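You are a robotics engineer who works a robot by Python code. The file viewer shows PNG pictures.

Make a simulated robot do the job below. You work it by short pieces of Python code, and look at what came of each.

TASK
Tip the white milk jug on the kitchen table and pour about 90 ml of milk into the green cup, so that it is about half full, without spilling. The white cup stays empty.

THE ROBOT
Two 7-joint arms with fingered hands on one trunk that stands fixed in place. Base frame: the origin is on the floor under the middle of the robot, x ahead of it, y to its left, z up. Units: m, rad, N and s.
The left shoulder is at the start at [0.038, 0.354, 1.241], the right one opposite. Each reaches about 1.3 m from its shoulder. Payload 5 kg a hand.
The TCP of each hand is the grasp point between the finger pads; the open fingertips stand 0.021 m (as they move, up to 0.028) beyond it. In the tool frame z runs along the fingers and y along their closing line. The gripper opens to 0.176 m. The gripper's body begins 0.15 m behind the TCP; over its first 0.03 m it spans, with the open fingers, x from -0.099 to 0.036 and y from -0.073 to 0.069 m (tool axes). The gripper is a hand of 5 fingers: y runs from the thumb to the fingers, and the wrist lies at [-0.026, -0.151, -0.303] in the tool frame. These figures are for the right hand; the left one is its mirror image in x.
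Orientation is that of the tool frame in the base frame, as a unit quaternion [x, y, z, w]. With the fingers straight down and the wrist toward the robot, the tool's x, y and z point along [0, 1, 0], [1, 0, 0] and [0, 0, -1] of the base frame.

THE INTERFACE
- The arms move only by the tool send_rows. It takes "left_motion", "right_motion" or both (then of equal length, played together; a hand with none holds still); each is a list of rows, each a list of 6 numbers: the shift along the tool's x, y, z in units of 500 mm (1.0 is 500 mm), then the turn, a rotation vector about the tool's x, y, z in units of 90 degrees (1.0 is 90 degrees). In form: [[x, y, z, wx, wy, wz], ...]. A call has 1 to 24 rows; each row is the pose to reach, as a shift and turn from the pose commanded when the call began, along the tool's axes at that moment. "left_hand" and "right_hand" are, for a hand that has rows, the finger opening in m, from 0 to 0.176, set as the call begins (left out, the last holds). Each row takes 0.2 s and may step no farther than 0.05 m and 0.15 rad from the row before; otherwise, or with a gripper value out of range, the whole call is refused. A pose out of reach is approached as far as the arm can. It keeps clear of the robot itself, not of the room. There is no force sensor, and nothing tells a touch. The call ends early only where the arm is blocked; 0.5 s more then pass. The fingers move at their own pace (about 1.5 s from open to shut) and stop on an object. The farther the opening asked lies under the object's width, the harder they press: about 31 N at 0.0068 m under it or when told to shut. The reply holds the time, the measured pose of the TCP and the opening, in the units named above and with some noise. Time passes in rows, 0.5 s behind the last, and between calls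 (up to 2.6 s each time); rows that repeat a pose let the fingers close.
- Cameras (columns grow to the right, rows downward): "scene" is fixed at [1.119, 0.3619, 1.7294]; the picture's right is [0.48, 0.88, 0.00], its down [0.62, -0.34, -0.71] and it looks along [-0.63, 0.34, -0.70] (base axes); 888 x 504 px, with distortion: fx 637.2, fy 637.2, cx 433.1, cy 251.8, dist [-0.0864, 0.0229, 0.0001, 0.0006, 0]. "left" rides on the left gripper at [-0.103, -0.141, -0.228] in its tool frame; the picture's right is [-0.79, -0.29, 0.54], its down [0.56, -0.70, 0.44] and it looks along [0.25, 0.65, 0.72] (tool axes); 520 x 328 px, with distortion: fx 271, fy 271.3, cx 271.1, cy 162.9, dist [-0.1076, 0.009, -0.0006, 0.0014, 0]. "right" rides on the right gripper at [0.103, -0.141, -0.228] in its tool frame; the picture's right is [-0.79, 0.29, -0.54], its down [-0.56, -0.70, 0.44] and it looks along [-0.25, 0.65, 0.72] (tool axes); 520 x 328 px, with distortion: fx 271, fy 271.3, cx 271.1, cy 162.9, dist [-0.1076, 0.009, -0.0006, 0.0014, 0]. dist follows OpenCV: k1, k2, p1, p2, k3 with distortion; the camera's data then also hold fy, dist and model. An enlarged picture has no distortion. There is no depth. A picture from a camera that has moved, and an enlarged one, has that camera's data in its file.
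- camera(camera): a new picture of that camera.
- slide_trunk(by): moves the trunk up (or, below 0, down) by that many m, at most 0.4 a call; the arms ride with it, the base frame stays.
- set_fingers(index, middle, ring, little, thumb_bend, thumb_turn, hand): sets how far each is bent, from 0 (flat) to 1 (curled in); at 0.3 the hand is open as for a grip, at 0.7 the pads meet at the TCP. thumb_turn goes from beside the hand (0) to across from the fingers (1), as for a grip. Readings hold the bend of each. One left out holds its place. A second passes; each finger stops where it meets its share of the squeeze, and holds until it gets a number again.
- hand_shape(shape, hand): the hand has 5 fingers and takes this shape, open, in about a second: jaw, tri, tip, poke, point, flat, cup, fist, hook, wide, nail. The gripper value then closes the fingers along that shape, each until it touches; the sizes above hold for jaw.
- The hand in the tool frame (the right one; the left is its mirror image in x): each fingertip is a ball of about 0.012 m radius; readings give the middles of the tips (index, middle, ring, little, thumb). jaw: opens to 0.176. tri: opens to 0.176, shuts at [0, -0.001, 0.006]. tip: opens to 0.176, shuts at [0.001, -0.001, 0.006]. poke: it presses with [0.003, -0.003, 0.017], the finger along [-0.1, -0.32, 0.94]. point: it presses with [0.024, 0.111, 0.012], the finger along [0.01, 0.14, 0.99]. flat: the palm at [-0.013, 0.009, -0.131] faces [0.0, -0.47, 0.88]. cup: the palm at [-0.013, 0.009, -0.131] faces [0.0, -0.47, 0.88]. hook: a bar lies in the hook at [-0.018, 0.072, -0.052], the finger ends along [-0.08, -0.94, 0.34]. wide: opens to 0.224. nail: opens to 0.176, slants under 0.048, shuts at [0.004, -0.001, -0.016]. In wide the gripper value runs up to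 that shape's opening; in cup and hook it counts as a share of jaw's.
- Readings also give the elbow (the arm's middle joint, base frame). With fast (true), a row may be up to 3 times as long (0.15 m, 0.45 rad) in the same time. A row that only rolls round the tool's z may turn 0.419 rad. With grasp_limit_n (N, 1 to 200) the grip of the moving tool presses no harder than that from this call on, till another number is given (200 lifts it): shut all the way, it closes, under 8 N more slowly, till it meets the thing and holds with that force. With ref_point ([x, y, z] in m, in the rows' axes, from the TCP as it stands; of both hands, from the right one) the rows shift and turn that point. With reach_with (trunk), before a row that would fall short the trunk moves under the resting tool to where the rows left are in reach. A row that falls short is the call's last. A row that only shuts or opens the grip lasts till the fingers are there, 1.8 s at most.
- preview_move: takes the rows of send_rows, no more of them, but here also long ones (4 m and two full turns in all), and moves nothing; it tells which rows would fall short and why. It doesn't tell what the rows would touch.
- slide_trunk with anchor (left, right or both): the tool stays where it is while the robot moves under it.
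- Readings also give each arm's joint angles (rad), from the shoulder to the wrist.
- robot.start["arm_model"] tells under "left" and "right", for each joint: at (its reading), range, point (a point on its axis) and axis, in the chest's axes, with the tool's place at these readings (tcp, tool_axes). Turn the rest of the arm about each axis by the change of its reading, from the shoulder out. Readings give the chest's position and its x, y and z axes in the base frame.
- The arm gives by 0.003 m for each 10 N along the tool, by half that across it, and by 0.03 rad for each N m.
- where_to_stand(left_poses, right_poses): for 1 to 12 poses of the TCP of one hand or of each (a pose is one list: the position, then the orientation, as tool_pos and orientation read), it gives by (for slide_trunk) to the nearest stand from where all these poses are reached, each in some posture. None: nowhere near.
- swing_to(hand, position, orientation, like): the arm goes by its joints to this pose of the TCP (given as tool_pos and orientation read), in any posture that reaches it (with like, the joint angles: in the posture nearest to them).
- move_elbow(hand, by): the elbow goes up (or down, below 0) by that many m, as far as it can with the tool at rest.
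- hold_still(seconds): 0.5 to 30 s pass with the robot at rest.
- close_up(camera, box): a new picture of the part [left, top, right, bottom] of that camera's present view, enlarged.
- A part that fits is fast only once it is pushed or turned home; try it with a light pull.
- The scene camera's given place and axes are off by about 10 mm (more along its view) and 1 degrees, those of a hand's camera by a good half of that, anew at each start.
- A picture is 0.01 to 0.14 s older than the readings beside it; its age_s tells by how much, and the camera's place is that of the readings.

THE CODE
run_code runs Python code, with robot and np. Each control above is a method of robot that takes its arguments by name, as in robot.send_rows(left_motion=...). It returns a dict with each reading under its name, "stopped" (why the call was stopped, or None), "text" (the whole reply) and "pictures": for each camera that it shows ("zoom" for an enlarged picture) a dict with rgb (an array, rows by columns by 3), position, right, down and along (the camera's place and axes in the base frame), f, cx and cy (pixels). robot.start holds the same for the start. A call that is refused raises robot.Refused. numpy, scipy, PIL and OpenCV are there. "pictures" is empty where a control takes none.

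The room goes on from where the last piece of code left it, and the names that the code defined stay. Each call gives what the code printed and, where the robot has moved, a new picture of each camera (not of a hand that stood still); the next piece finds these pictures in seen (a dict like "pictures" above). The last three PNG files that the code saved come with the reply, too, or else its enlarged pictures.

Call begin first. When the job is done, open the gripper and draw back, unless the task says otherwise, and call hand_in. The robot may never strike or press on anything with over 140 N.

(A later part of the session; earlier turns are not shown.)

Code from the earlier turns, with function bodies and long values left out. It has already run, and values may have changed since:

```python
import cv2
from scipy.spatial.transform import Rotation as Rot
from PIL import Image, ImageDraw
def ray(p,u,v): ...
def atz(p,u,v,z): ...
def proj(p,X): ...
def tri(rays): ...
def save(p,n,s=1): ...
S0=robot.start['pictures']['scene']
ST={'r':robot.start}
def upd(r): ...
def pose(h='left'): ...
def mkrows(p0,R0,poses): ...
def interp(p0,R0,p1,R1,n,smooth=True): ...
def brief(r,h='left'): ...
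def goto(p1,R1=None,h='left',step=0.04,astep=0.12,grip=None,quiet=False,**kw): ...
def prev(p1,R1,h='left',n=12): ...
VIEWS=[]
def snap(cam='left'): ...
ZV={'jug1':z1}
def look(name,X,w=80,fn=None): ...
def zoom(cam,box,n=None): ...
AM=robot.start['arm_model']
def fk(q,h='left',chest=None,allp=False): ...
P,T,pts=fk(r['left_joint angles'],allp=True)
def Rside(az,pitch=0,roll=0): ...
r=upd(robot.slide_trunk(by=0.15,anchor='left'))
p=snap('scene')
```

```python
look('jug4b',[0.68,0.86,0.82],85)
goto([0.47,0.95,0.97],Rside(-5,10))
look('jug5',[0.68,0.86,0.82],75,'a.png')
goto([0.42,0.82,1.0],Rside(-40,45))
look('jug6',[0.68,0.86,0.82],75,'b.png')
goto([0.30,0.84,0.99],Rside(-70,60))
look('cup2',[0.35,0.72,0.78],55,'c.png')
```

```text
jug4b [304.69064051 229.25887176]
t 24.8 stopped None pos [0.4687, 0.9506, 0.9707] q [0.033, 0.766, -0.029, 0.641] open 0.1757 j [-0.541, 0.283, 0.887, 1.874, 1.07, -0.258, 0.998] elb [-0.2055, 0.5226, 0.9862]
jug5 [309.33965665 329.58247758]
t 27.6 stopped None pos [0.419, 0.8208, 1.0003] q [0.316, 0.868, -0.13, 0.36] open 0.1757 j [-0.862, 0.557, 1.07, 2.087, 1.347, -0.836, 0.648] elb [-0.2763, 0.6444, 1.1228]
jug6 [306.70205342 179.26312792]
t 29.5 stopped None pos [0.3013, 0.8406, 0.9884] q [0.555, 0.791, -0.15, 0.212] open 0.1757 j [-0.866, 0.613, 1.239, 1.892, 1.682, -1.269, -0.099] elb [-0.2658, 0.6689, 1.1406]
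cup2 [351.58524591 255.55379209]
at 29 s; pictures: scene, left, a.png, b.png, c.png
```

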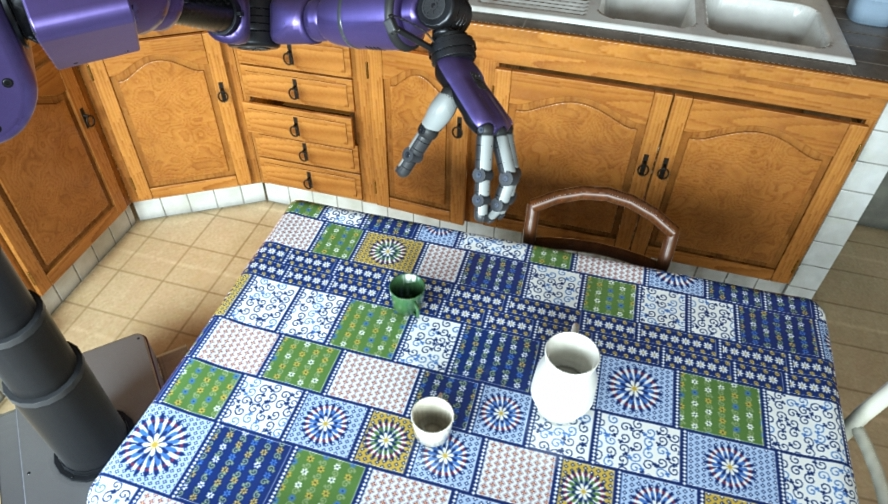

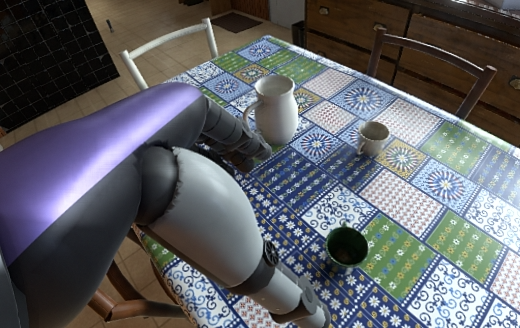

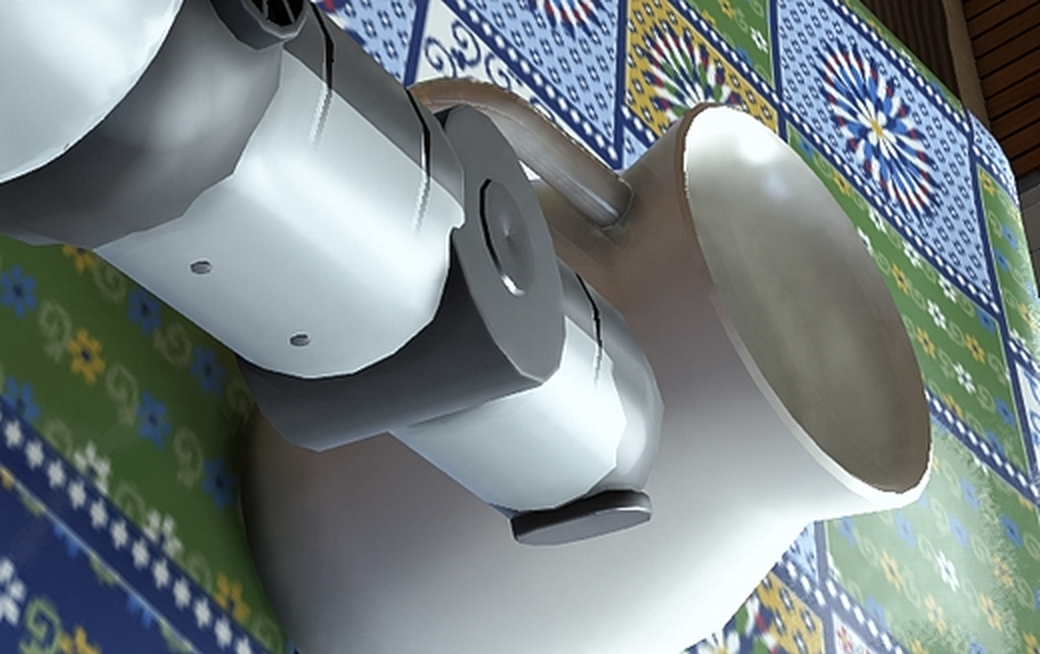

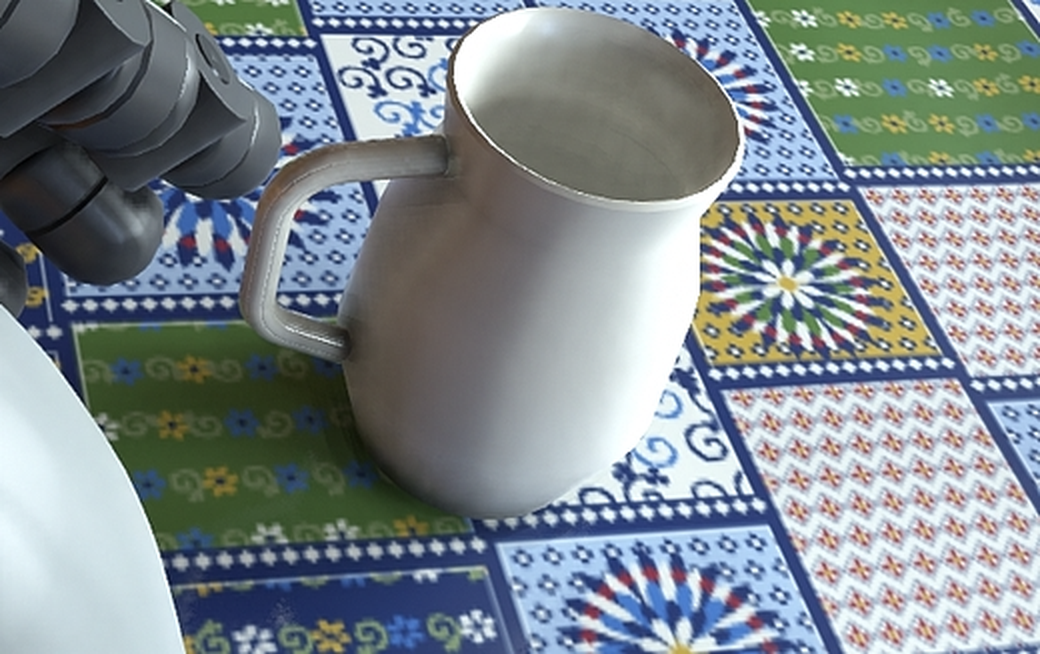

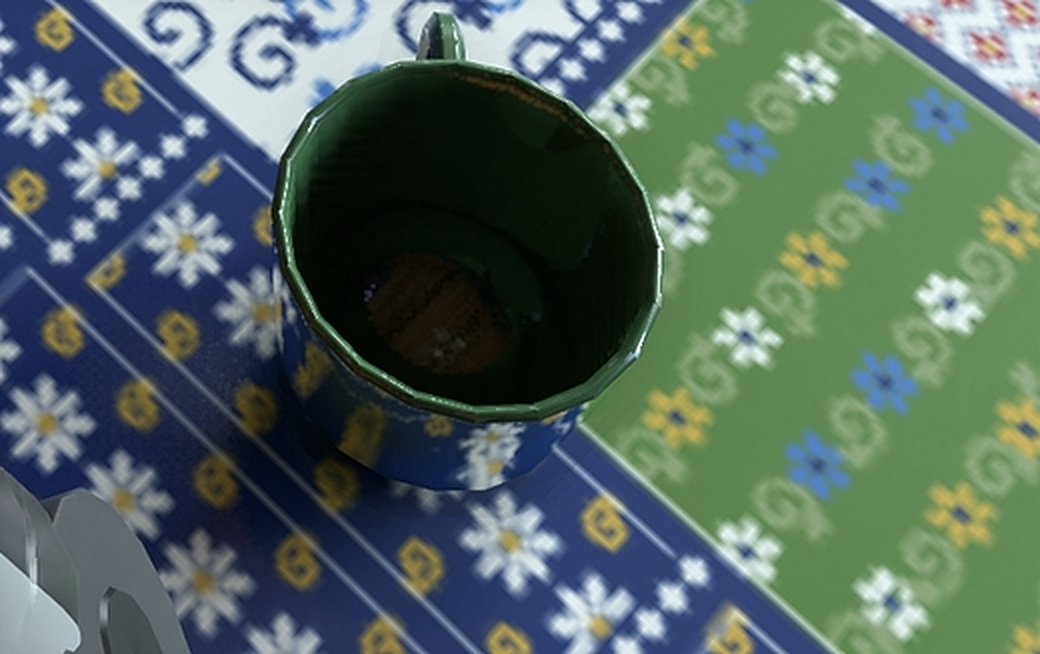

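```python
zj=look('jug7',[0.68,0.86,0.82],55,'c.png')
SZ={'jug':zoom('scene',[490,310,640,440]),'cup':zoom('scene',[335,255,480,335]),'wcup':zoom('scene',[360,380,505,460])}
S1=snap('scene')
res=0.001;X0,Y0,NX,NY=0.0,0.3,1050,1000
gx,gy=np.meshgrid(X0+res*np.arange(NX),Y0+res*np.arange(NY))
def rectify(p,z=0.745):
    P=np.stack([gx.ravel(),gy.ravel(),np.full(gx.size,z)],1)
    uv=proj(p,P).astype(np.float32).reshape(NY,NX,2)
    dep=((P-p['position'])@p['along']).reshape(NY,NX)
    rr=np.hypot((P-p['position'])@p['right'],(P-p['position'])@p['down']).reshape(NY,NX)/np.maximum(dep,1e-6)
    im=cv2.remap(p['rgb'],uv[...,0],uv[...,1],cv2.INTER_CUBIC)
    H,W=p['rgb'].shape[:2]
    m=(dep>0)&(rr<1.4)&(uv[...,0]>2)&(uv[...,0]<W-3)&(uv[...,1]>2)&(uv[...,1]<H-3)
    im[~m]=0
    return im,m
ref,mref=rectify(S1)
Image.fromarray(ref[::-1]).save('a.png')
im,m=rectify(VIEWS[-1]);Image.fromarray(im[::-1]).save('b.png')
print(len(VIEWS))
```

```text
jug7 [277.26757066 116.46772425]
12
at 29 s; pictures: c.png, a.png, b.png
```

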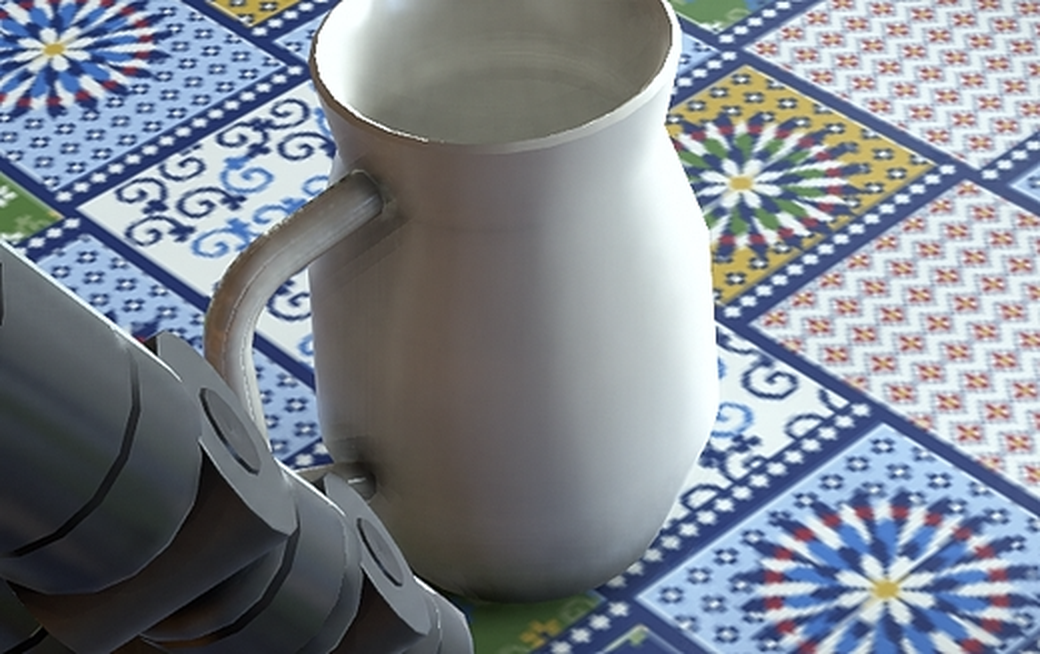

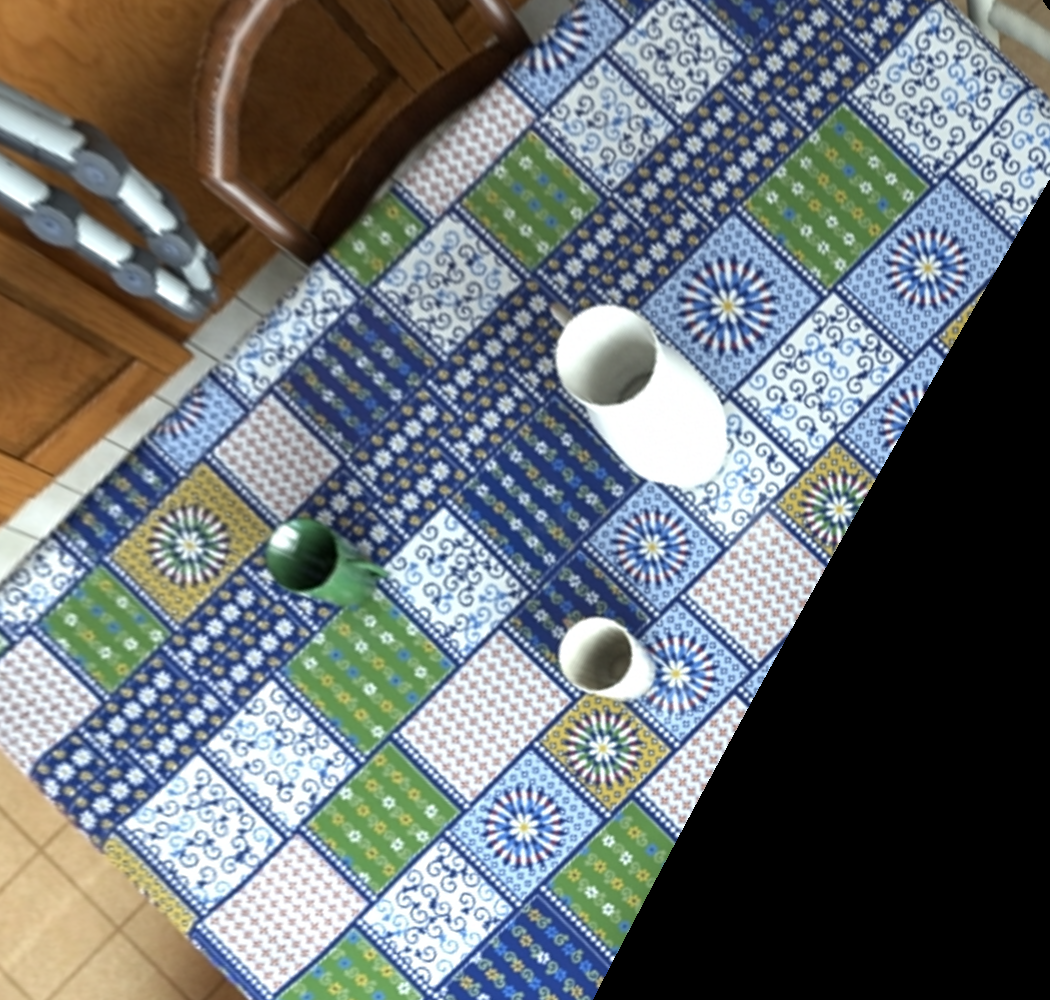

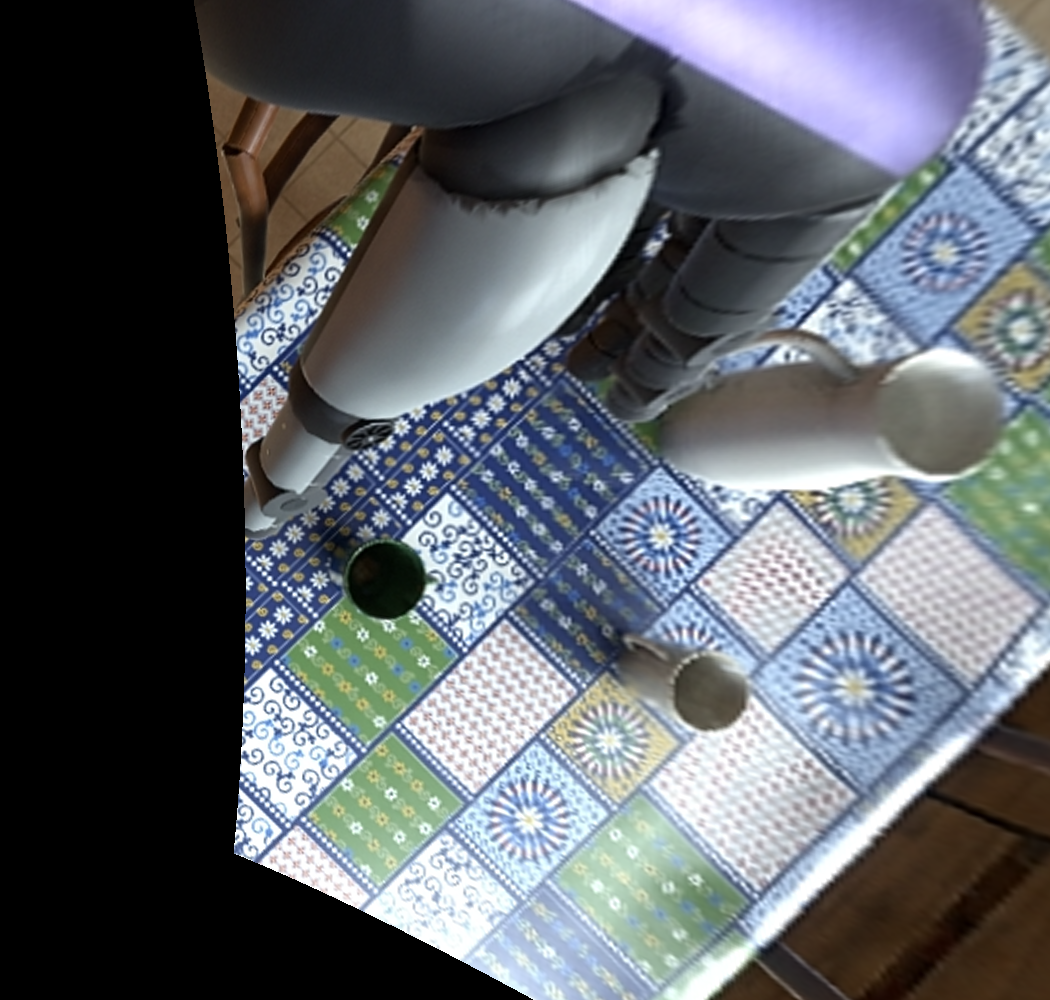

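```python
from scipy.optimize import least_squares
def gray(im): return cv2.GaussianBlur(cv2.cvtColor(im,cv2.COLOR_RGB2GRAY).astype(np.float32),(0,0),1.2)
gref=gray(ref)
def match(p,hw=40,sr=28,stride=45):
    im,m=rectify(p);g=gray(im);out=[]
    for j in range(hw+sr,NY-hw-sr,stride):
        for i in range(hw+sr,NX-hw-sr,stride):
            x,y=X0+i*res,Y0+j*res
            if y>x+0.60: continue
            if not mref[j-hw:j+hw,i-hw:i+hw].all() or not m[j-hw-8:j+hw+8,i-hw-8:i+hw+8].all(): continue
            c=cv2.matchTemplate(g[j-hw-sr:j+hw+sr+1,i-hw-sr:i+hw+sr+1],gref[j-hw:j+hw+1,i-hw:i+hw+1],cv2.TM_CCOEFF_NORMED)
            b,a=np.unravel_index(c.argmax(),c.shape)
            if c.max()<0.72 or min(a,b)<1 or max(a,b)>2*sr-1: continue
            da=0.5*(c[b,a-1]-c[b,a+1])/(c[b,a-1]-2*c[b,a]+c[b,a+1]);db=0.5*(c[b-1,a]-c[b+1,a])/(c[b-1,a]-2*c[b,a]+c[b+1,a])
            out.append([x,y,x+(a+da-sr)*res,y+(b+db-sr)*res])
    return np.array(out)
MM=[match(p) for p in VIEWS];print([len(m) for m in MM])
def B(p): 
    M=np.stack([p['right'],p['down'],p['along']],1);u,_,v=np.linalg.svd(M);return u@v
def corr_dirs(p,P,dx):
    M=B(p);d=(P-p['position'])@M   # cam frame
    return p['position']+M@dx[:3],(M@Rot.from_rotvec(dx[3:6]).as_matrix()@d.T).T
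def resid(x,full=False):
    zt=x[12];out=[];per=[]
    for k,(p,m) in enumerate(zip(VIEWS,MM)):
        if len(m)<3: continue
        n=len(m);z=np.full((n,1),0.745)
        o1,d1=corr_dirs(S1,np.hstack([m[:,:2],z]),x[0:6])
        o2,d2=corr_dirs(p,np.hstack([m[:,2:],z]),x[6:12]+x[13+6*k:19+6*k])
        A=o1+d1*((zt-o1[2])/d1[:,2:]);Bq=o2+d2*((zt-o2[2])/d2[:,2:])
        e=(A-Bq)[:,:2];out.append(e.ravel()/0.0007);per.append(np.median(np.linalg.norm(e,axis=1)))
    if full: return per
    pri=np.concatenate([x[0:3]/0.01,x[3:6]/0.015,x[6:9]/0.005,x[9:12]/0.008,(x[13:].reshape(-1,6)/np.array([.0007]*3+[.002]*3)).ravel()])
    return np.concatenate(out+[pri])
x0=np.zeros(13+6*len(VIEWS));x0[12]=0.745
sol=least_squares(resid,x0,loss='soft_l1',x_scale=0.01);CAL=sol.x
print(np.round(CAL[:13],4),np.round(resid(CAL,True),4));print(np.round(CAL[13:].reshape(-1,6),4))
```

```text
[28, 31, 17, 17, 26, 45, 15, 14, 0, 28, 70, 70]
[ 6.800e-03 -1.000e-04 -2.000e-03  1.370e-02  5.300e-03  9.000e-04
 -4.500e-03  8.000e-04 -2.200e-03 -1.400e-03  2.000e-03 -5.200e-03
  7.577e-01] [0.0002 0.0002 0.0002 0.0002 0.0003 0.0002 0.0003 0.0003 0.0004 0.0002
 0.0002]
[[-0.0002  0.0006  0.0002 -0.0012  0.0013 -0.0007]
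 [ 0.0001 -0.0005 -0.0002  0.0007  0.0003 -0.0013]
 [ 0.      0.     -0.     -0.0007 -0.0003 -0.0006]
 [ 0.      0.     -0.     -0.0007 -0.0003 -0.0006]
 [ 0.      0.0001  0.0008  0.0004  0.0005  0.0006]
 [-0.0002 -0.0002  0.0001  0.0009 -0.0012  0.0004]
 [-0.0001  0.0003 -0.0003 -0.0005 -0.0004 -0.0002]
 [-0.0001  0.0003 -0.0001 -0.001  -0.0001  0.0003]
 [ 0.      0.     -0.      0.      0.     -0.    ]
 [ 0.0001 -0.0006  0.0003 -0.0019  0.0002 -0.0009]
 [ 0.0001 -0.     -0.0002  0.0026  0.      0.0015]
 [ 0.0001 -0.     -0.0002  0.0026  0.      0.0015]]
at 29 s; pictures: none, as the robot has not moved
```

```python
ZT=CAL[12]
def fix(p,cam,k=None):
    dx=(CAL[0:6] if cam=='scene' else CAL[6:12]).copy()
    if k is None and cam=='left':
        for i,v in enumerate(VIEWS[:12]):
            if np.linalg.norm(v['position']-p['position'])<0.0015:k=i
    if k is not None: dx+=CAL[13+6*k:19+6*k]
    M=B(p);q=dict(p);q['position']=p['position']+M@dx[:3];M2=M@Rot.from_rotvec(dx[3:6]).as_matrix()
    q['right'],q['down'],q['along']=M2[:,0],M2[:,1],M2[:,2];return q
F={k:fix(v,'left') for k,v in ZV.items()}
FS={k:fix(v,'scene') for k,v in SZ.items()}
def fitcircle(obs,x0):
    def f(x):
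        out=[]
        for p,pts,s in obs:
            for u,v in pts:
                P=atz(p,u/s,v/s,x[2]);out.append(np.hypot(P[0]-x[0],P[1]-x[1])-x[3])
        return np.array(out)
    r=least_squares(f,x0);return r.x,np.round(r.fun*1000,1)
jr=[(F['jug2'],[(153,200),(180,105),(240,40),(610,65),(730,220),(765,340),(720,455),(550,549),(400,528),(250,435),(185,330)],2),
(F['jug3'],[(208,260),(240,150),(330,70),(440,46),(540,75),(598,150),(610,235),(570,335),(480,410),(390,428),(290,402),(225,330)],2),
(F['jug6'],[(447,80),(470,25),(540,6),(640,28),(720,85),(746,150),(700,205),(620,210),(520,175)],2),
(F['jug7'],[(309,70),(340,118),(470,155),(600,138),(672,80),(682,40)],2)]
JR,e=fitcircle(jr,[0.68,0.86,0.9,0.043]);print(JR,e)
cr=[(F['cup1'],[(103,270),(135,175),(230,97),(315,75),(405,79),(495,110),(578,160),(642,232),(686,320),(695,410),(628,560),(545,603),(447,615),(265,560),(140,428),(108,345)],2),
(F['cup2'],[(272,228),(282,160),(308,112),(352,78),(412,59),(520,74),(578,107),(625,150),(655,200),(665,252),(643,355),(598,400),(535,420),(470,422),(350,370),(295,300)],2)]
CR,e=fitcircle(cr,[0.35,0.72,0.82,0.035]);print(CR,e)
def circ(c,z,r,n=72):
    t=np.linspace(0,2*np.pi,n+1);return np.stack([c[0]+r*np.cos(t),c[1]+r*np.sin(t),np.full(n+1,z)],1)
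def overlay(p,curves,s=2,fn=None):
    im=Image.fromarray(p['rgb']);im=im.resize((im.width*s,im.height*s),Image.LANCZOS);d=ImageDraw.Draw(im)
    for c,col in curves:
        uv=(proj(p,c)+0.5)*s-0.5;d.line([tuple(x) for x in uv],fill=col,width=1)
    if fn: im.save(fn)
    return im
overlay(FS['jug'],[(circ(JR,JR[2],JR[3]),'red')],1,'a.png')
overlay(FS['cup'],[(circ(CR,CR[2],CR[3]),'red')],1,'b.png')
overlay(F['jug4b'],[(circ(JR,JR[2],JR[3]),'red')],2,'c.png')
```

```text
[0.68411334 0.86668571 0.90618861 0.04485895] [-0.3 -0.8 -1.   0.4 -1.4 -0.3 -0.8  0.6  1.4  1.9 -0.2 -0.  -0.1 -0.5
 -0.7 -0.1 -0.8 -1.1 -1.2 -0.6 -0.7 -0.3 -0.2 -0.8  0.7  0.7  0.3  0.8
  1.1  0.8 -0.8 -1.1 -0.4  0.1  0.3  2.9  1.5  0.7]
[0.3490469  0.73634106 0.82051325 0.03570161] [ 0.2  0.3  0.  -0.1 -0.1 -0.4 -0.  -0.3 -0.3 -0.5  0.1 -0.2 -0.3  0.
 -0.1  0.1  0.  -0.3  0.1 -0.   0.  -0.1 -0.2  0.4  0.6  0.   0.4  0.6
 -0.1  0.1  0.3 -0.1]
at 29 s; pictures: a.png, b.png, c.png
```

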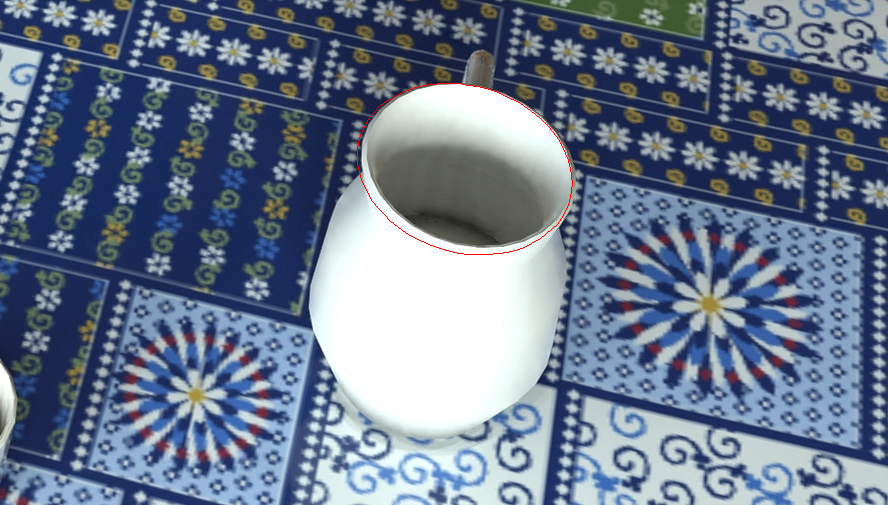

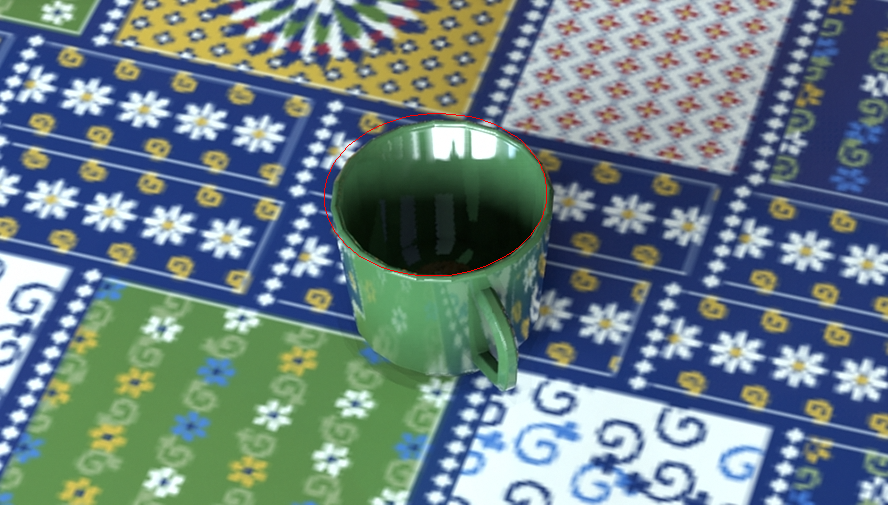

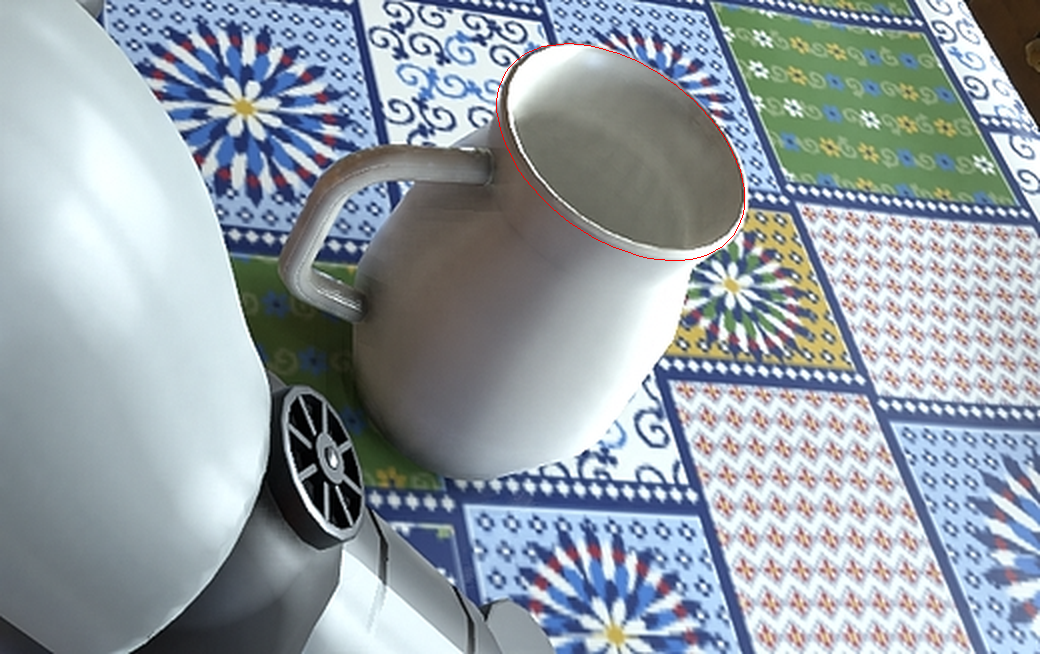

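```python
cr2=cr+[(FS['cup'],[(330,205),(345,160),(385,130),(435,119),(500,130),(540,160),(552,200),(535,245),(490,272),(425,281),(370,265),(340,238)],1)]
CR,e=fitcircle(cr2,CR);print(CR,e)
jr2=jr+[(FS['jug'],[(361,150),(380,108),(420,88),(460,84),(520,102),(560,140),(574,185),(555,228)],1),(F['jug4b'],[(499,110),(520,58),(570,43),(650,70),(720,135),(747,200),(730,245),(690,258)],2)]
JR,e=fitcircle(jr2,JR);print(JR,e)
sil=[(F['jug7'],[(668,110),(665,125),(680,165),(700,215),(711,250),(716,320),(718,410),(700,465),(668,525),(630,570),(560,597),(500,602),(440,588),(338,150),(328,185),(310,270),(314,350),(320,440)],2),
(F['jug6'],[(703,210),(699,240),(700,285),(680,345),(645,435),(600,475),(545,508),(500,519),(440,508),(390,478),(355,420),(340,330),(360,260),(388,190)],2),
(F['jug4b'],[(692,262),(685,300),(672,340),(610,428),(560,460),(480,480),(420,465),(372,420),(353,355),(362,255),(410,185)],2),
(FS['jug'],[(358,180),(338,205),(318,262),(310,310),(322,360),(350,410),(400,436),(440,438),(490,418),(540,375),(560,325),(567,260),(560,228)],1),
(F['jug5'],[(812,522),(780,555),(725,625),(241,490),(255,570),(285,645),(870,510)],2)]
hs=np.arange(0,0.151,0.005);tab=[]
for p,pts,s in sil:
    rr=np.array([[np.hypot(*(atz(p,u/s,v/s,ZT+h)[:2]-JR[:2])) for h in hs] for u,v in pts]);tab.append(rr.min(0))
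tab=np.array(tab)
for h,t in zip(hs,tab.T): print(round(h,3),np.round(t*1000,1))
# handle
for nm,obs in [('top attach',[('jug6',445,155),('jug7',372,192),('jug4b',490,166)]),('low attach',[('jug6',345,345),('jug7',368,482),('jug4b',362,305)]),('low corner',[('jug6',255,320),('jug4b',290,275)])]:
    X,e=tri([ray(F[k],u/2,v/2) for k,u,v in obs]);d=X[:2]-JR[:2];print(nm,X,np.round(e,4),np.hypot(*d),np.degrees(np.arctan2(d[1],d[0])),X[2]-ZT)
X,e=tri([ray(F['jug6'],330/2,150/2),ray(FS['jug'],480,58)]);d=X[:2]-JR[:2];print(X,e,np.hypot(*d),np.degrees(np.arctan2(d[1],d[0])),X[2]-ZT)
# milk edge
ml=[(F['jug3'],[(346,380),(360,315),(400,258),(460,215),(520,197),(575,196)],2),(F['jug1'],[(153,135),(175,107),(215,92),(255,95),(282,112)],1)]
print(fitcircle(ml,[JR[0],JR[1],0.8,0.05]))
for h in np.arange(0.0,0.09,0.01):
    print(round(h,3),[np.round([np.hypot(*(atz(p,u/s,v/s,ZT+h)[:2]-JR[:2]))*1000 for u,v in pts],1) for p,pts,s in ml])
```

```text
[0.34983585 0.73652002 0.81866758 0.0358549 ] [-0.3 -0.2 -0.5 -0.5 -0.3 -0.5  0.  -0.1  0.1 -0.1  0.6  0.3  0.   0.1
 -0.3 -0.3 -0.5 -0.8 -0.3 -0.3 -0.   0.1  0.2  0.9  1.2  0.6  0.9  0.8
  0.  -0.  -0.1 -0.6 -1.4 -1.  -0.4 -0.2  0.5  1.1  0.9  1.6  0.4 -0.2
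 -0.5 -0.9]
[0.68428205 0.86670978 0.90601587 0.04486688] [-0.4 -1.  -1.1  0.4 -1.3 -0.1 -0.7  0.8  1.5  1.9 -0.2 -0.  -0.2 -0.6
 -0.7 -0.1 -0.8 -1.  -1.2 -0.5 -0.6 -0.2 -0.2 -0.8  0.8  0.8  0.4  0.8
  1.1  0.7 -0.8 -1.2 -0.4  0.1  0.2  2.9  1.5  0.7 -1.3 -0.3 -0.4  0.3
  0.9  0.6  0.7  0.2 -0.9 -0.4  0.2 -1.  -1.1  1.1  1.4 -0.2]
0.0 [40.7 39.4 38.8 40.1 36.8]
0.005 [44.4 41.5 40.7 43.  42.4]
0.01 [46.6 43.7 42.8 44.8 47.4]
0.015 [49.3 46.3 45.1 46.5 52.6]
0.02 [51.  49.1 47.7 48.4 58. ]
0.025 [52.1 51.1 50.4 50.3 63.4]
0.03 [53.8 51.3 52.  52.1 68.8]
0.035 [54.6 51.9 53.4 52.6 74.3]
0.04 [55.1 53.  53.8 53.3 79.9]
0.045 [56.3 54.1 54.3 53.4 85.4]
0.05 [55.4 52.8 55.2 52.8 91. ]
0.055 [53.8 52.  56.4 52.4 87.8]
0.06 [52.9 51.7 56.  52.3 80.8]
0.065 [52.7 52.  54.4 52.4 74.2]
0.07 [53.3 52.7 53.1 52.8 67.9]
0.075 [54.4 52.9 52.4 53.1 62.3]
0.08 [52.4 51.9 52.1 51.7 57.3]
0.085 [51.2 50.6 52.3 50.5 53.3]
0.09 [50.8 49.9 52.6 49.6 50.4]
0.095 [50.2 49.9 51.7 47.7 48.8]
0.1 [47.9 49.5 49.6 46.  48.7]
0.105 [45.4 47.1 48.  44.5 47.4]
0.11 [43.8 45.3 46.3 43.4 43.5]
0.115 [41.9 44.2 43.8 42.7 41.4]
0.12 [40.3 42.9 42.  42.2 41.3]
0.125 [39.9 41.6 40.9 42.2 38.7]
0.13 [40.9 41.3 40.6 42.5 38.2]
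0.135 [43.1 41.8 41.1 43.1 40.2]
0.14 [45.4 43.3 42.4 44.1 40.9]
0.145 [48.6 45.6 44.4 45.4 40.7]
0.15 [52.8 48.6 47.1 47.  43.1]
top attach [0.6595037  0.89619079 0.8828586 ] [0.0009 0.0007 0.0013] 0.038510992384148166 130.0465473822029 0.12513826658303484
low attach [0.65297281 0.90574948 0.79489969] [0.001  0.0012 0.0009] 0.05004364595428819 128.7290663362636 0.03717936055412452
low corner [0.62515745 0.92796352 0.81452976] [0.0007 0.0007] 0.08513365230709276 133.98670639190325 0.05680942433545455
[0.62971618 0.92112559 0.88849419] [4.624858912436146e-05, 4.624858912400179e-05] 0.07706175398047867 135.07888879775626 0.13077385185899293
(array([0.68626506, 0.86692153, 0.80423211, 0.04769011]), array([ 0.5,  0.2, -0.5, -0.4,  0. ,  0.6, -0.3, -0.2,  0.2,  1.1, -1.2]))
0.0 [array([68.6, 72.5, 73.8, 73.4, 71.3, 68.4]), array([61.4, 64.7, 65.5, 64.1, 58.2])]
0.01 [array([64.3, 67.5, 68.5, 68.2, 66.4, 64.1]), array([58.6, 61.4, 62.1, 61. , 55.7])]
0.02 [array([60. , 62.5, 63.2, 62.9, 61.7, 59.9]), array([56. , 58.1, 58.6, 57.9, 53.2])]
0.03 [array([55.8, 57.6, 57.9, 57.8, 57. , 55.9]), array([53.3, 54.8, 55.2, 54.8, 50.7])]
0.04 [array([51.8, 52.7, 52.6, 52.6, 52.3, 52. ]), array([50.8, 51.6, 51.8, 51.8, 48.4])]
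0.05 [array([48. , 47.9, 47.3, 47.5, 47.8, 48.4]), array([48.3, 48.3, 48.4, 48.8, 46.1])]
0.06 [array([44.5, 43.2, 42. , 42.3, 43.4, 45. ]), array([45.9, 45.1, 45. , 45.9, 43.9])]
0.07 [array([41.2, 38.6, 36.7, 37.3, 39.3, 41.9]), array([43.6, 41.9, 41.6, 43. , 41.8])]
0.08 [array([38.3, 34.2, 31.4, 32.3, 35.4, 39.2]), array([41.4, 38.7, 38.1, 40.2, 39.9])]
at 29 s; pictures: none, as the robot has not moved
```

```python
zc=fix(zoom('left',[60,250,220,328],'a.png'),'left');zd=fix(zoom('scene',[500,170,700,285],'b.png'),'scene')
PH=[0.005,0.015,0.03,0.045,0.075,0.09,0.1,0.11,0.122,0.135,0.148];PR=[0.038,0.043,0.048,0.0495,0.049,0.046,0.043,0.039,0.0365,0.039,0.043]
g=np.arange(-0.05,0.0501,0.001);GX,GY,GH=np.meshgrid(g,g,np.arange(0.0055,0.148,0.001),indexing='ij')
ins=np.hypot(GX,GY)<np.interp(GH,PH,PR);VX,VH=GX[ins],GH[ins]
print('full',ins.sum()/1000,'milk',(VH<0.046).sum()/1000)
def held(t):
    t=np.radians(t);zz=VH*np.cos(t)-VX*np.sin(t)
    hh=np.linspace(0.11,0.148,20);lip=(hh*np.cos(t)-np.interp(hh,PH,PR)*np.sin(t)).max()
    return (zz<lip).sum()/1000
print([(t,held(t)) for t in range(50,95,2)])
```

```text
full 892.049 milk 268.937
[(50, np.float64(601.335)), (52, np.float64(574.609)), (54, np.float64(545.706)), (56, np.float64(514.465)), (58, np.float64(481.429)), (60, np.float64(446.176)), (62, np.float64(409.41)), (64, np.float64(372.312)), (66, np.float64(335.398)), (68, np.float64(299.463)), (70, np.float64(264.666)), (72, np.float64(230.878)), (74, np.float64(200.831)), (76, np.float64(174.348)), (78, np.float64(149.011)), (80, np.float64(126.731)), (82, np.float64(107.994)), (84, np.float64(90.266)), (86, np.float64(73.518)), (88, np.float64(58.176)), (90, np.float64(44.375)), (92, np.float64(32.626)), (94, np.float64(23.186))]
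at 29 s; pictures: a.png, b.png
```

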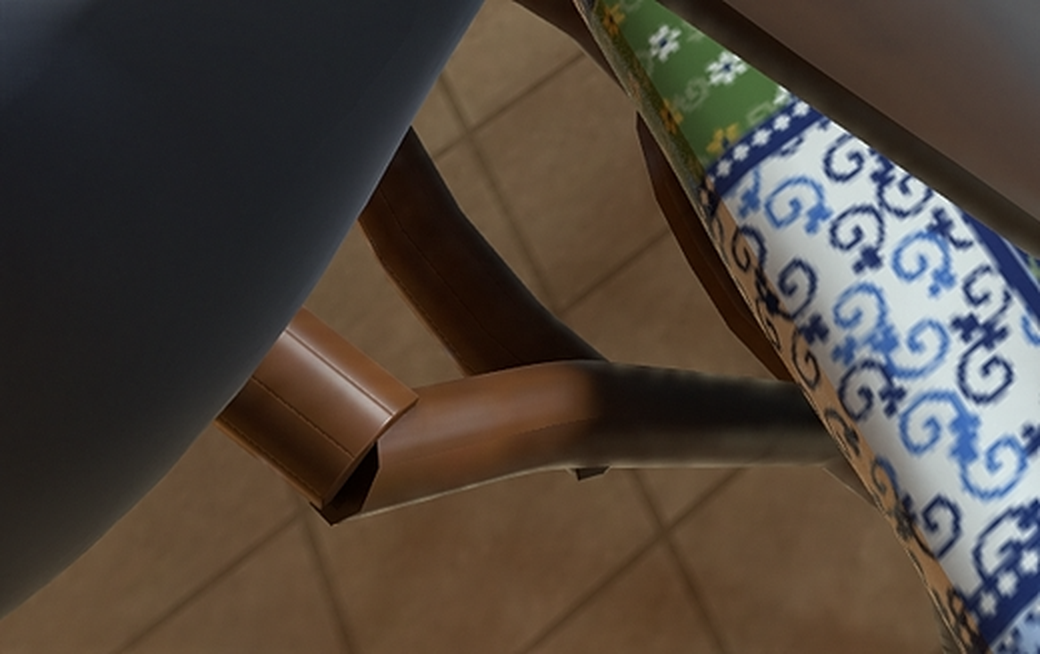

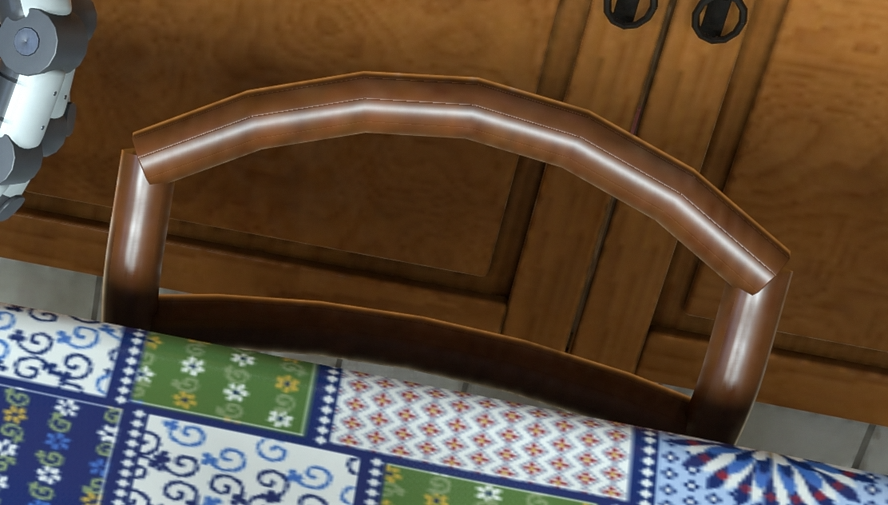

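```python
print(tri([ray(zc,365/2,455/2),ray(zd,140,158)]))
LO,HI=np.array(AM['left']['range']).T
def ikfam(P,R,chest=None,h='left',seeds=25):
    sols=[];rng=np.random.default_rng(0)
    for s in range(seeds):
        q0=np.clip(np.array([-0.7,0.6,1.0,1.9,1.4,-0.7,0.4])+rng.normal(0,0.6,7),LO+.02,HI-.02)
        def f(q):
            p,T=fk(q,h,chest);return np.concatenate([p-P,0.3*(R.inv()*T).as_rotvec(),1e-3*(q-q0)])
        r=least_squares(f,q0,bounds=(LO,HI),max_nfev=40)
        if np.linalg.norm(r.fun[:6])<0.002:
            sols.append((np.minimum(r.x-LO,HI-r.x).min(),r.x,fk(r.x,h,chest,True)[2][3]))
    return sorted(sols,key=lambda s:-s[0])
GP=20;GH0=0.085
JA=np.array([JR[0],JR[1],ZT])
Rg=Rside(-48,GP);fw=np.array([np.cos(np.radians(-48)),np.sin(np.radians(-48)),0])
Pg=JA+fw*0.004+[0,0,GH0]
lipT=Rg.inv().apply(JA+fw*0.044+[0,0,0.149]-Pg);print(lipT)
def pourpose(az,tilt,lip):
    R=Rside(az,GP+tilt);return np.array(lip)-R.apply(lipT),R
for s in ikfam(Pg,Rg,seeds=8)[:3]: print('grasp',round(s[0],2),np.round(s[1],2),np.round(s[2],2))
for az in (-48,-75,-100):
  for t in (0,45,80):
    P,R=pourpose(az,t,[CR[0],CR[1],CR[2]+(0.12 if t==0 else 0.05 if t==45 else 0.015)])
    for s in ikfam(P,R,seeds=8)[:2]: print(az,t,round(s[0],2),np.round(s[1],2),np.round(s[2],2))
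```

```text
(array([0.23042953, 1.1249691 , 0.78412311]), [0.0001697975245761454, 0.00016979752457643414])
[-7.38211335e-02 -1.05019499e-16  1.56984157e-02]
grasp 0.99 [ 0.04  0.59  0.64  1.09  1.74 -0.94 -0.11] [0.06 0.65 0.99]
grasp 0.98 [ 0.05  0.58  0.66  1.09  1.71 -0.95 -0.11] [0.07 0.65 0.99]
grasp 0.94 [-0.03  0.67  0.51  1.09  1.92 -0.84 -0.15] [0.04 0.68 1.01]
-48 0 0.59 [-0.54  0.19  1.11  1.7   1.84 -1.19 -0.08] [-0.21  0.48  0.97]
-48 0 0.57 [-0.49  0.17  1.14  1.7   1.79 -1.24 -0.07] [-0.2   0.47  0.96]
-48 45 0.39 [-0.43  0.14  1.17  2.13  0.96 -1.39  0.06] [-0.17  0.46  0.95]
-48 45 0.39 [-0.35  0.11  1.21  2.13  0.92 -1.46  0.  ] [-0.14  0.44  0.93]
-48 80 0.14 [-0.5   0.28  0.78  2.37  0.25 -1.51  0.28] [-0.18  0.52  0.97]
-48 80 0.14 [-0.72  0.5   0.71  2.37  0.32 -1.42  0.59] [-0.24  0.62  1.06]
-75 0 0.59 [-0.57  0.63  0.83  1.32  2.16 -1.42 -0.35] [-0.17  0.67  1.06]
-75 0 0.5 [-0.65  0.7   0.75  1.32  2.3  -1.33 -0.42] [-0.18  0.69  1.09]
-75 45 0.54 [-0.61  0.51  1.01  1.85  1.4  -1.29 -0.24] [-0.21  0.62  1.04]
-75 45 0.47 [-0.38  0.39  1.11  1.85  1.23 -1.54 -0.31] [-0.13  0.57  0.97]
-75 80 0.26 [-0.51  0.34  0.9   2.26  0.64 -1.37 -0.22] [-0.19  0.55  0.98]
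-75 80 0.26 [-0.41  0.26  0.93  2.26  0.61 -1.44 -0.32] [-0.15  0.51  0.95]
-100 0 0.47 [-0.27  1.33 -0.45  0.94 -0.07  1.54  2.17] [0.02 0.84 1.25]
-100 0 0.31 [-0.32  0.98  0.33  0.94  2.37 -1.69 -0.64] [-0.03  0.78  1.13]
-100 45 0.6 [-0.55  0.76  0.84  1.6   1.64 -1.41 -0.6 ] [-0.14  0.72  1.09]
-100 45 0.59 [-0.56  0.77  0.84  1.6   1.65 -1.4  -0.6 ] [-0.14  0.72  1.1 ]
-100 80 0.4 [-0.47  0.42  0.93  2.11  0.97 -1.4  -0.67] [-0.16  0.59  0.99]
-100 80 0.4 [-0.47  0.43  0.93  2.11  0.98 -1.39 -0.67] [-0.16  0.59  0.99]
at 29 s; pictures: none, as the robot has not moved
```

```python
goto(Pg-0.12*fw+[0,0,0.13],Rg)
goto(Pg-0.10*fw+[0,0,0.04],Rg,step=0.025)
zoom('scene',[440,200,700,440],'a.png');
```

```text
t 33.2 stopped None pos [0.6062, 0.9528, 0.9738] q [0.334, 0.749, -0.234, 0.523] open 0.1757 j [-0.185, 0.766, 0.785, 1.21, 1.887, -1.016, 0.033] elb [-0.0196, 0.7167, 1.0579]
t 34.7 stopped None pos [0.6209, 0.937, 0.8859] q [0.334, 0.746, -0.234, 0.527] open 0.1757 j [-0.086, 0.702, 0.719, 1.061, 1.897, -1.021, -0.14] elb [0.0135, 0.6977, 1.029]
at 35 s; pictures: scene, left, a.png
```

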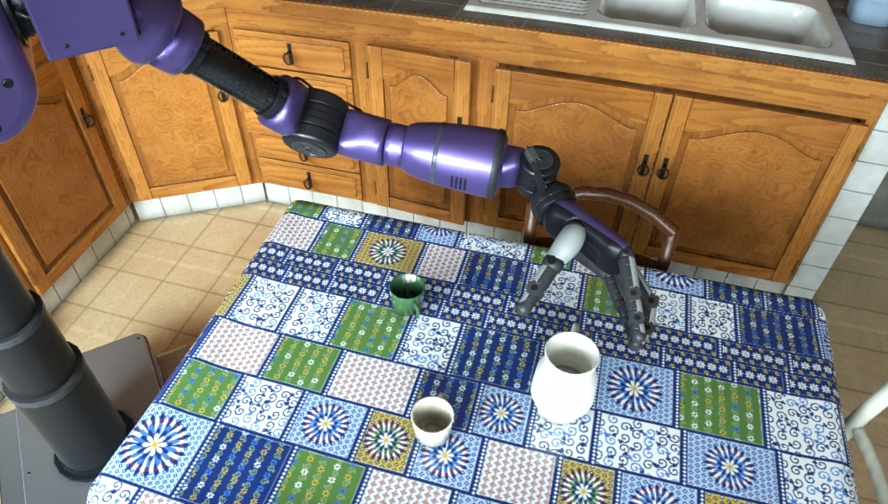

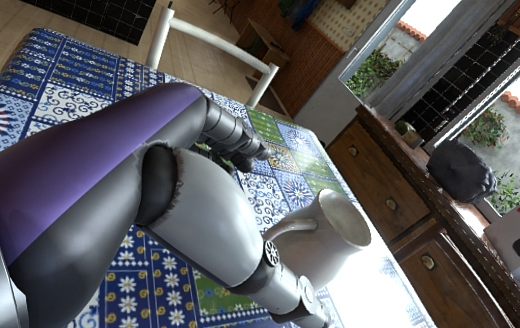

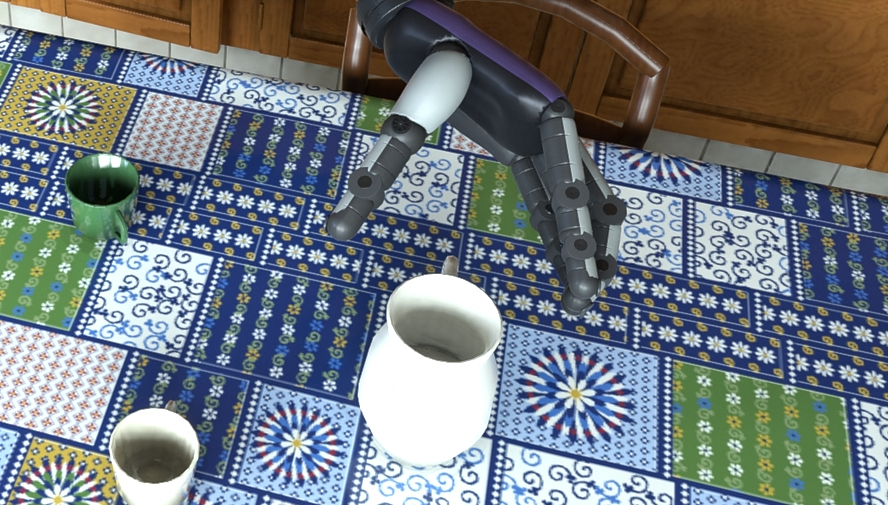

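```python
goto(Pg-0.03*fw+[0,0,0.008],Rg,step=0.015)
def tips(h='left'):
    p,R=pose(h);return p+R.apply(np.array(ST['r'][h+'_fingertips']))
print(np.round(tips()-JA,3))
z=fix(zoom('scene',[470,250,680,440]),'scene')
cv=[(circ(JR,JR[2],JR[3]),'red')]+[(circ(t,t[2],0.003),'yellow') for t in tips()]
overlay(z,cv,1,'a.png');
```

```text
t 36.7 stopped None pos [0.6666, 0.8867, 0.8483] q [0.332, 0.75, -0.231, 0.523] open 0.1757 j [-0.042, 0.642, 0.632, 1.096, 1.854, -0.925, -0.134] elb [0.033, 0.6718, 1.0077]
[[ 0.063  0.08   0.099]
 [ 0.057  0.088  0.07 ]
 [ 0.046  0.1    0.045]
 [ 0.017  0.127  0.031]
 [-0.09  -0.051  0.089]]
at 37 s; pictures: scene, left, a.png
```

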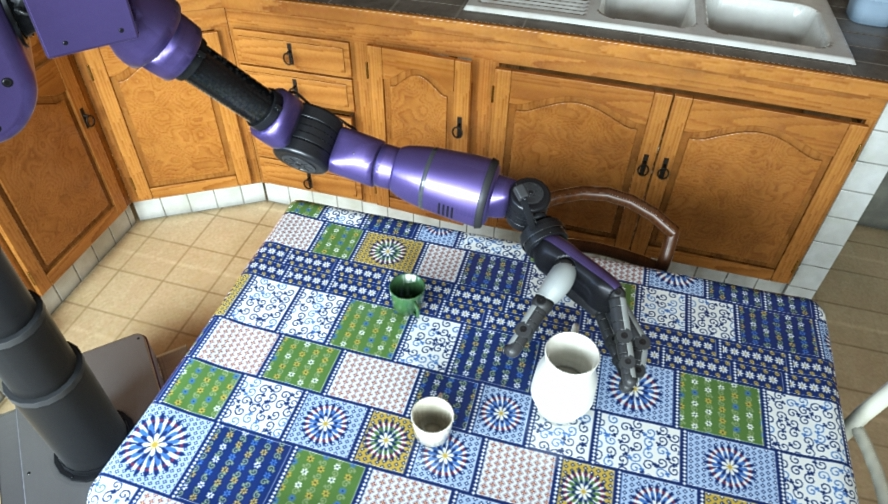

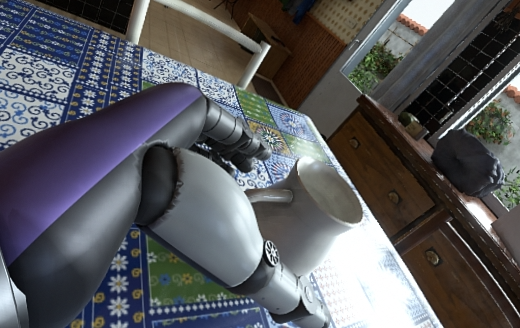

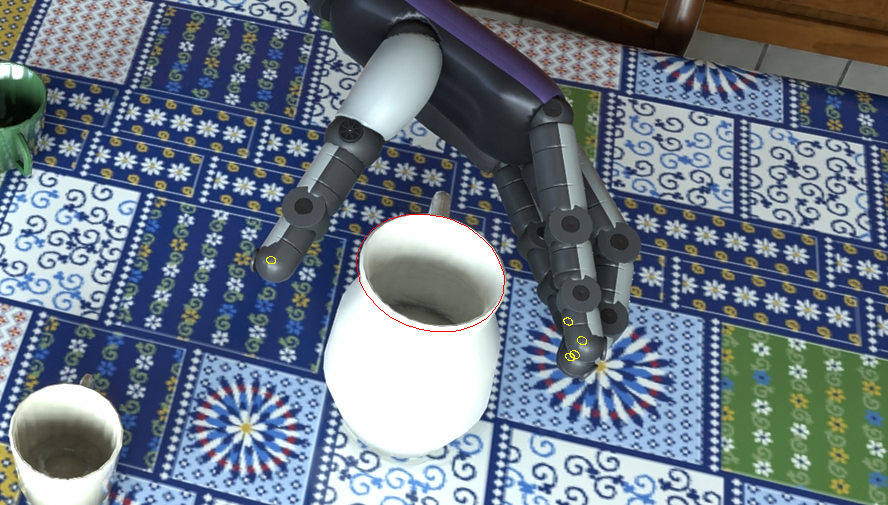

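```python
goto(Pg+[0,0,0.0],Rg,step=0.012)
def hold(n=3,h='left',**kw):
    return upd(robot.send_rows(**{h+'_motion':[[0.0]*6]*n},**kw))
r=hold(3,left_hand=0.125);brief(r)
lf=np.array([-fw[1],fw[0],0])
def rel(t): d=t-JA;return np.round(np.stack([d@fw,d@lf,d[:,2],np.hypot(d[:,0],d[:,1])],1),4)
print(rel(tips()));print(r['left_fingertips'],r['left_bend'])
z=fix(zoom('scene',[470,250,680,440]),'scene')
cv=[(circ(JR,JR[2],JR[3]),'red')]+[(circ(t,t[2],0.003),'yellow') for t in tips()]
overlay(z,cv,1,'a.png');
```

```text
t 38.2 stopped None pos [0.6864, 0.864, 0.8431] q [0.331, 0.749, -0.234, 0.525] open 0.1757 j [-0.023, 0.616, 0.604, 1.119, 1.831, -0.895, -0.12] elb [0.038, 0.6615, 1.0003]
t 39.8 stopped None pos [0.6864, 0.8641, 0.8433] q [0.331, 0.749, -0.234, 0.525] open 0.1269 j [-0.021, 0.616, 0.604, 1.119, 1.831, -0.895, -0.12] elb [0.038, 0.6615, 1.0003]
[[ 0.014   0.0749  0.0927  0.0762]
 [ 0.0041  0.0749  0.065   0.075 ]
 [-0.0126  0.0756  0.0397  0.0767]
 [-0.0439  0.077   0.0234  0.0886]
 [ 0.009  -0.0765  0.0841  0.077 ]]
[[-0.0106, 0.075, 0.0078], [0.0188, 0.0751, 0.0079], [0.0483, 0.076, 0.0008], [0.0742, 0.0775, -0.0231], [-0.0002, -0.0763, 0.0057]] [0.41, 0.42, 0.41, 0.42, 0.41, 0.99]
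at 40 s; pictures: scene, left, a.png
```

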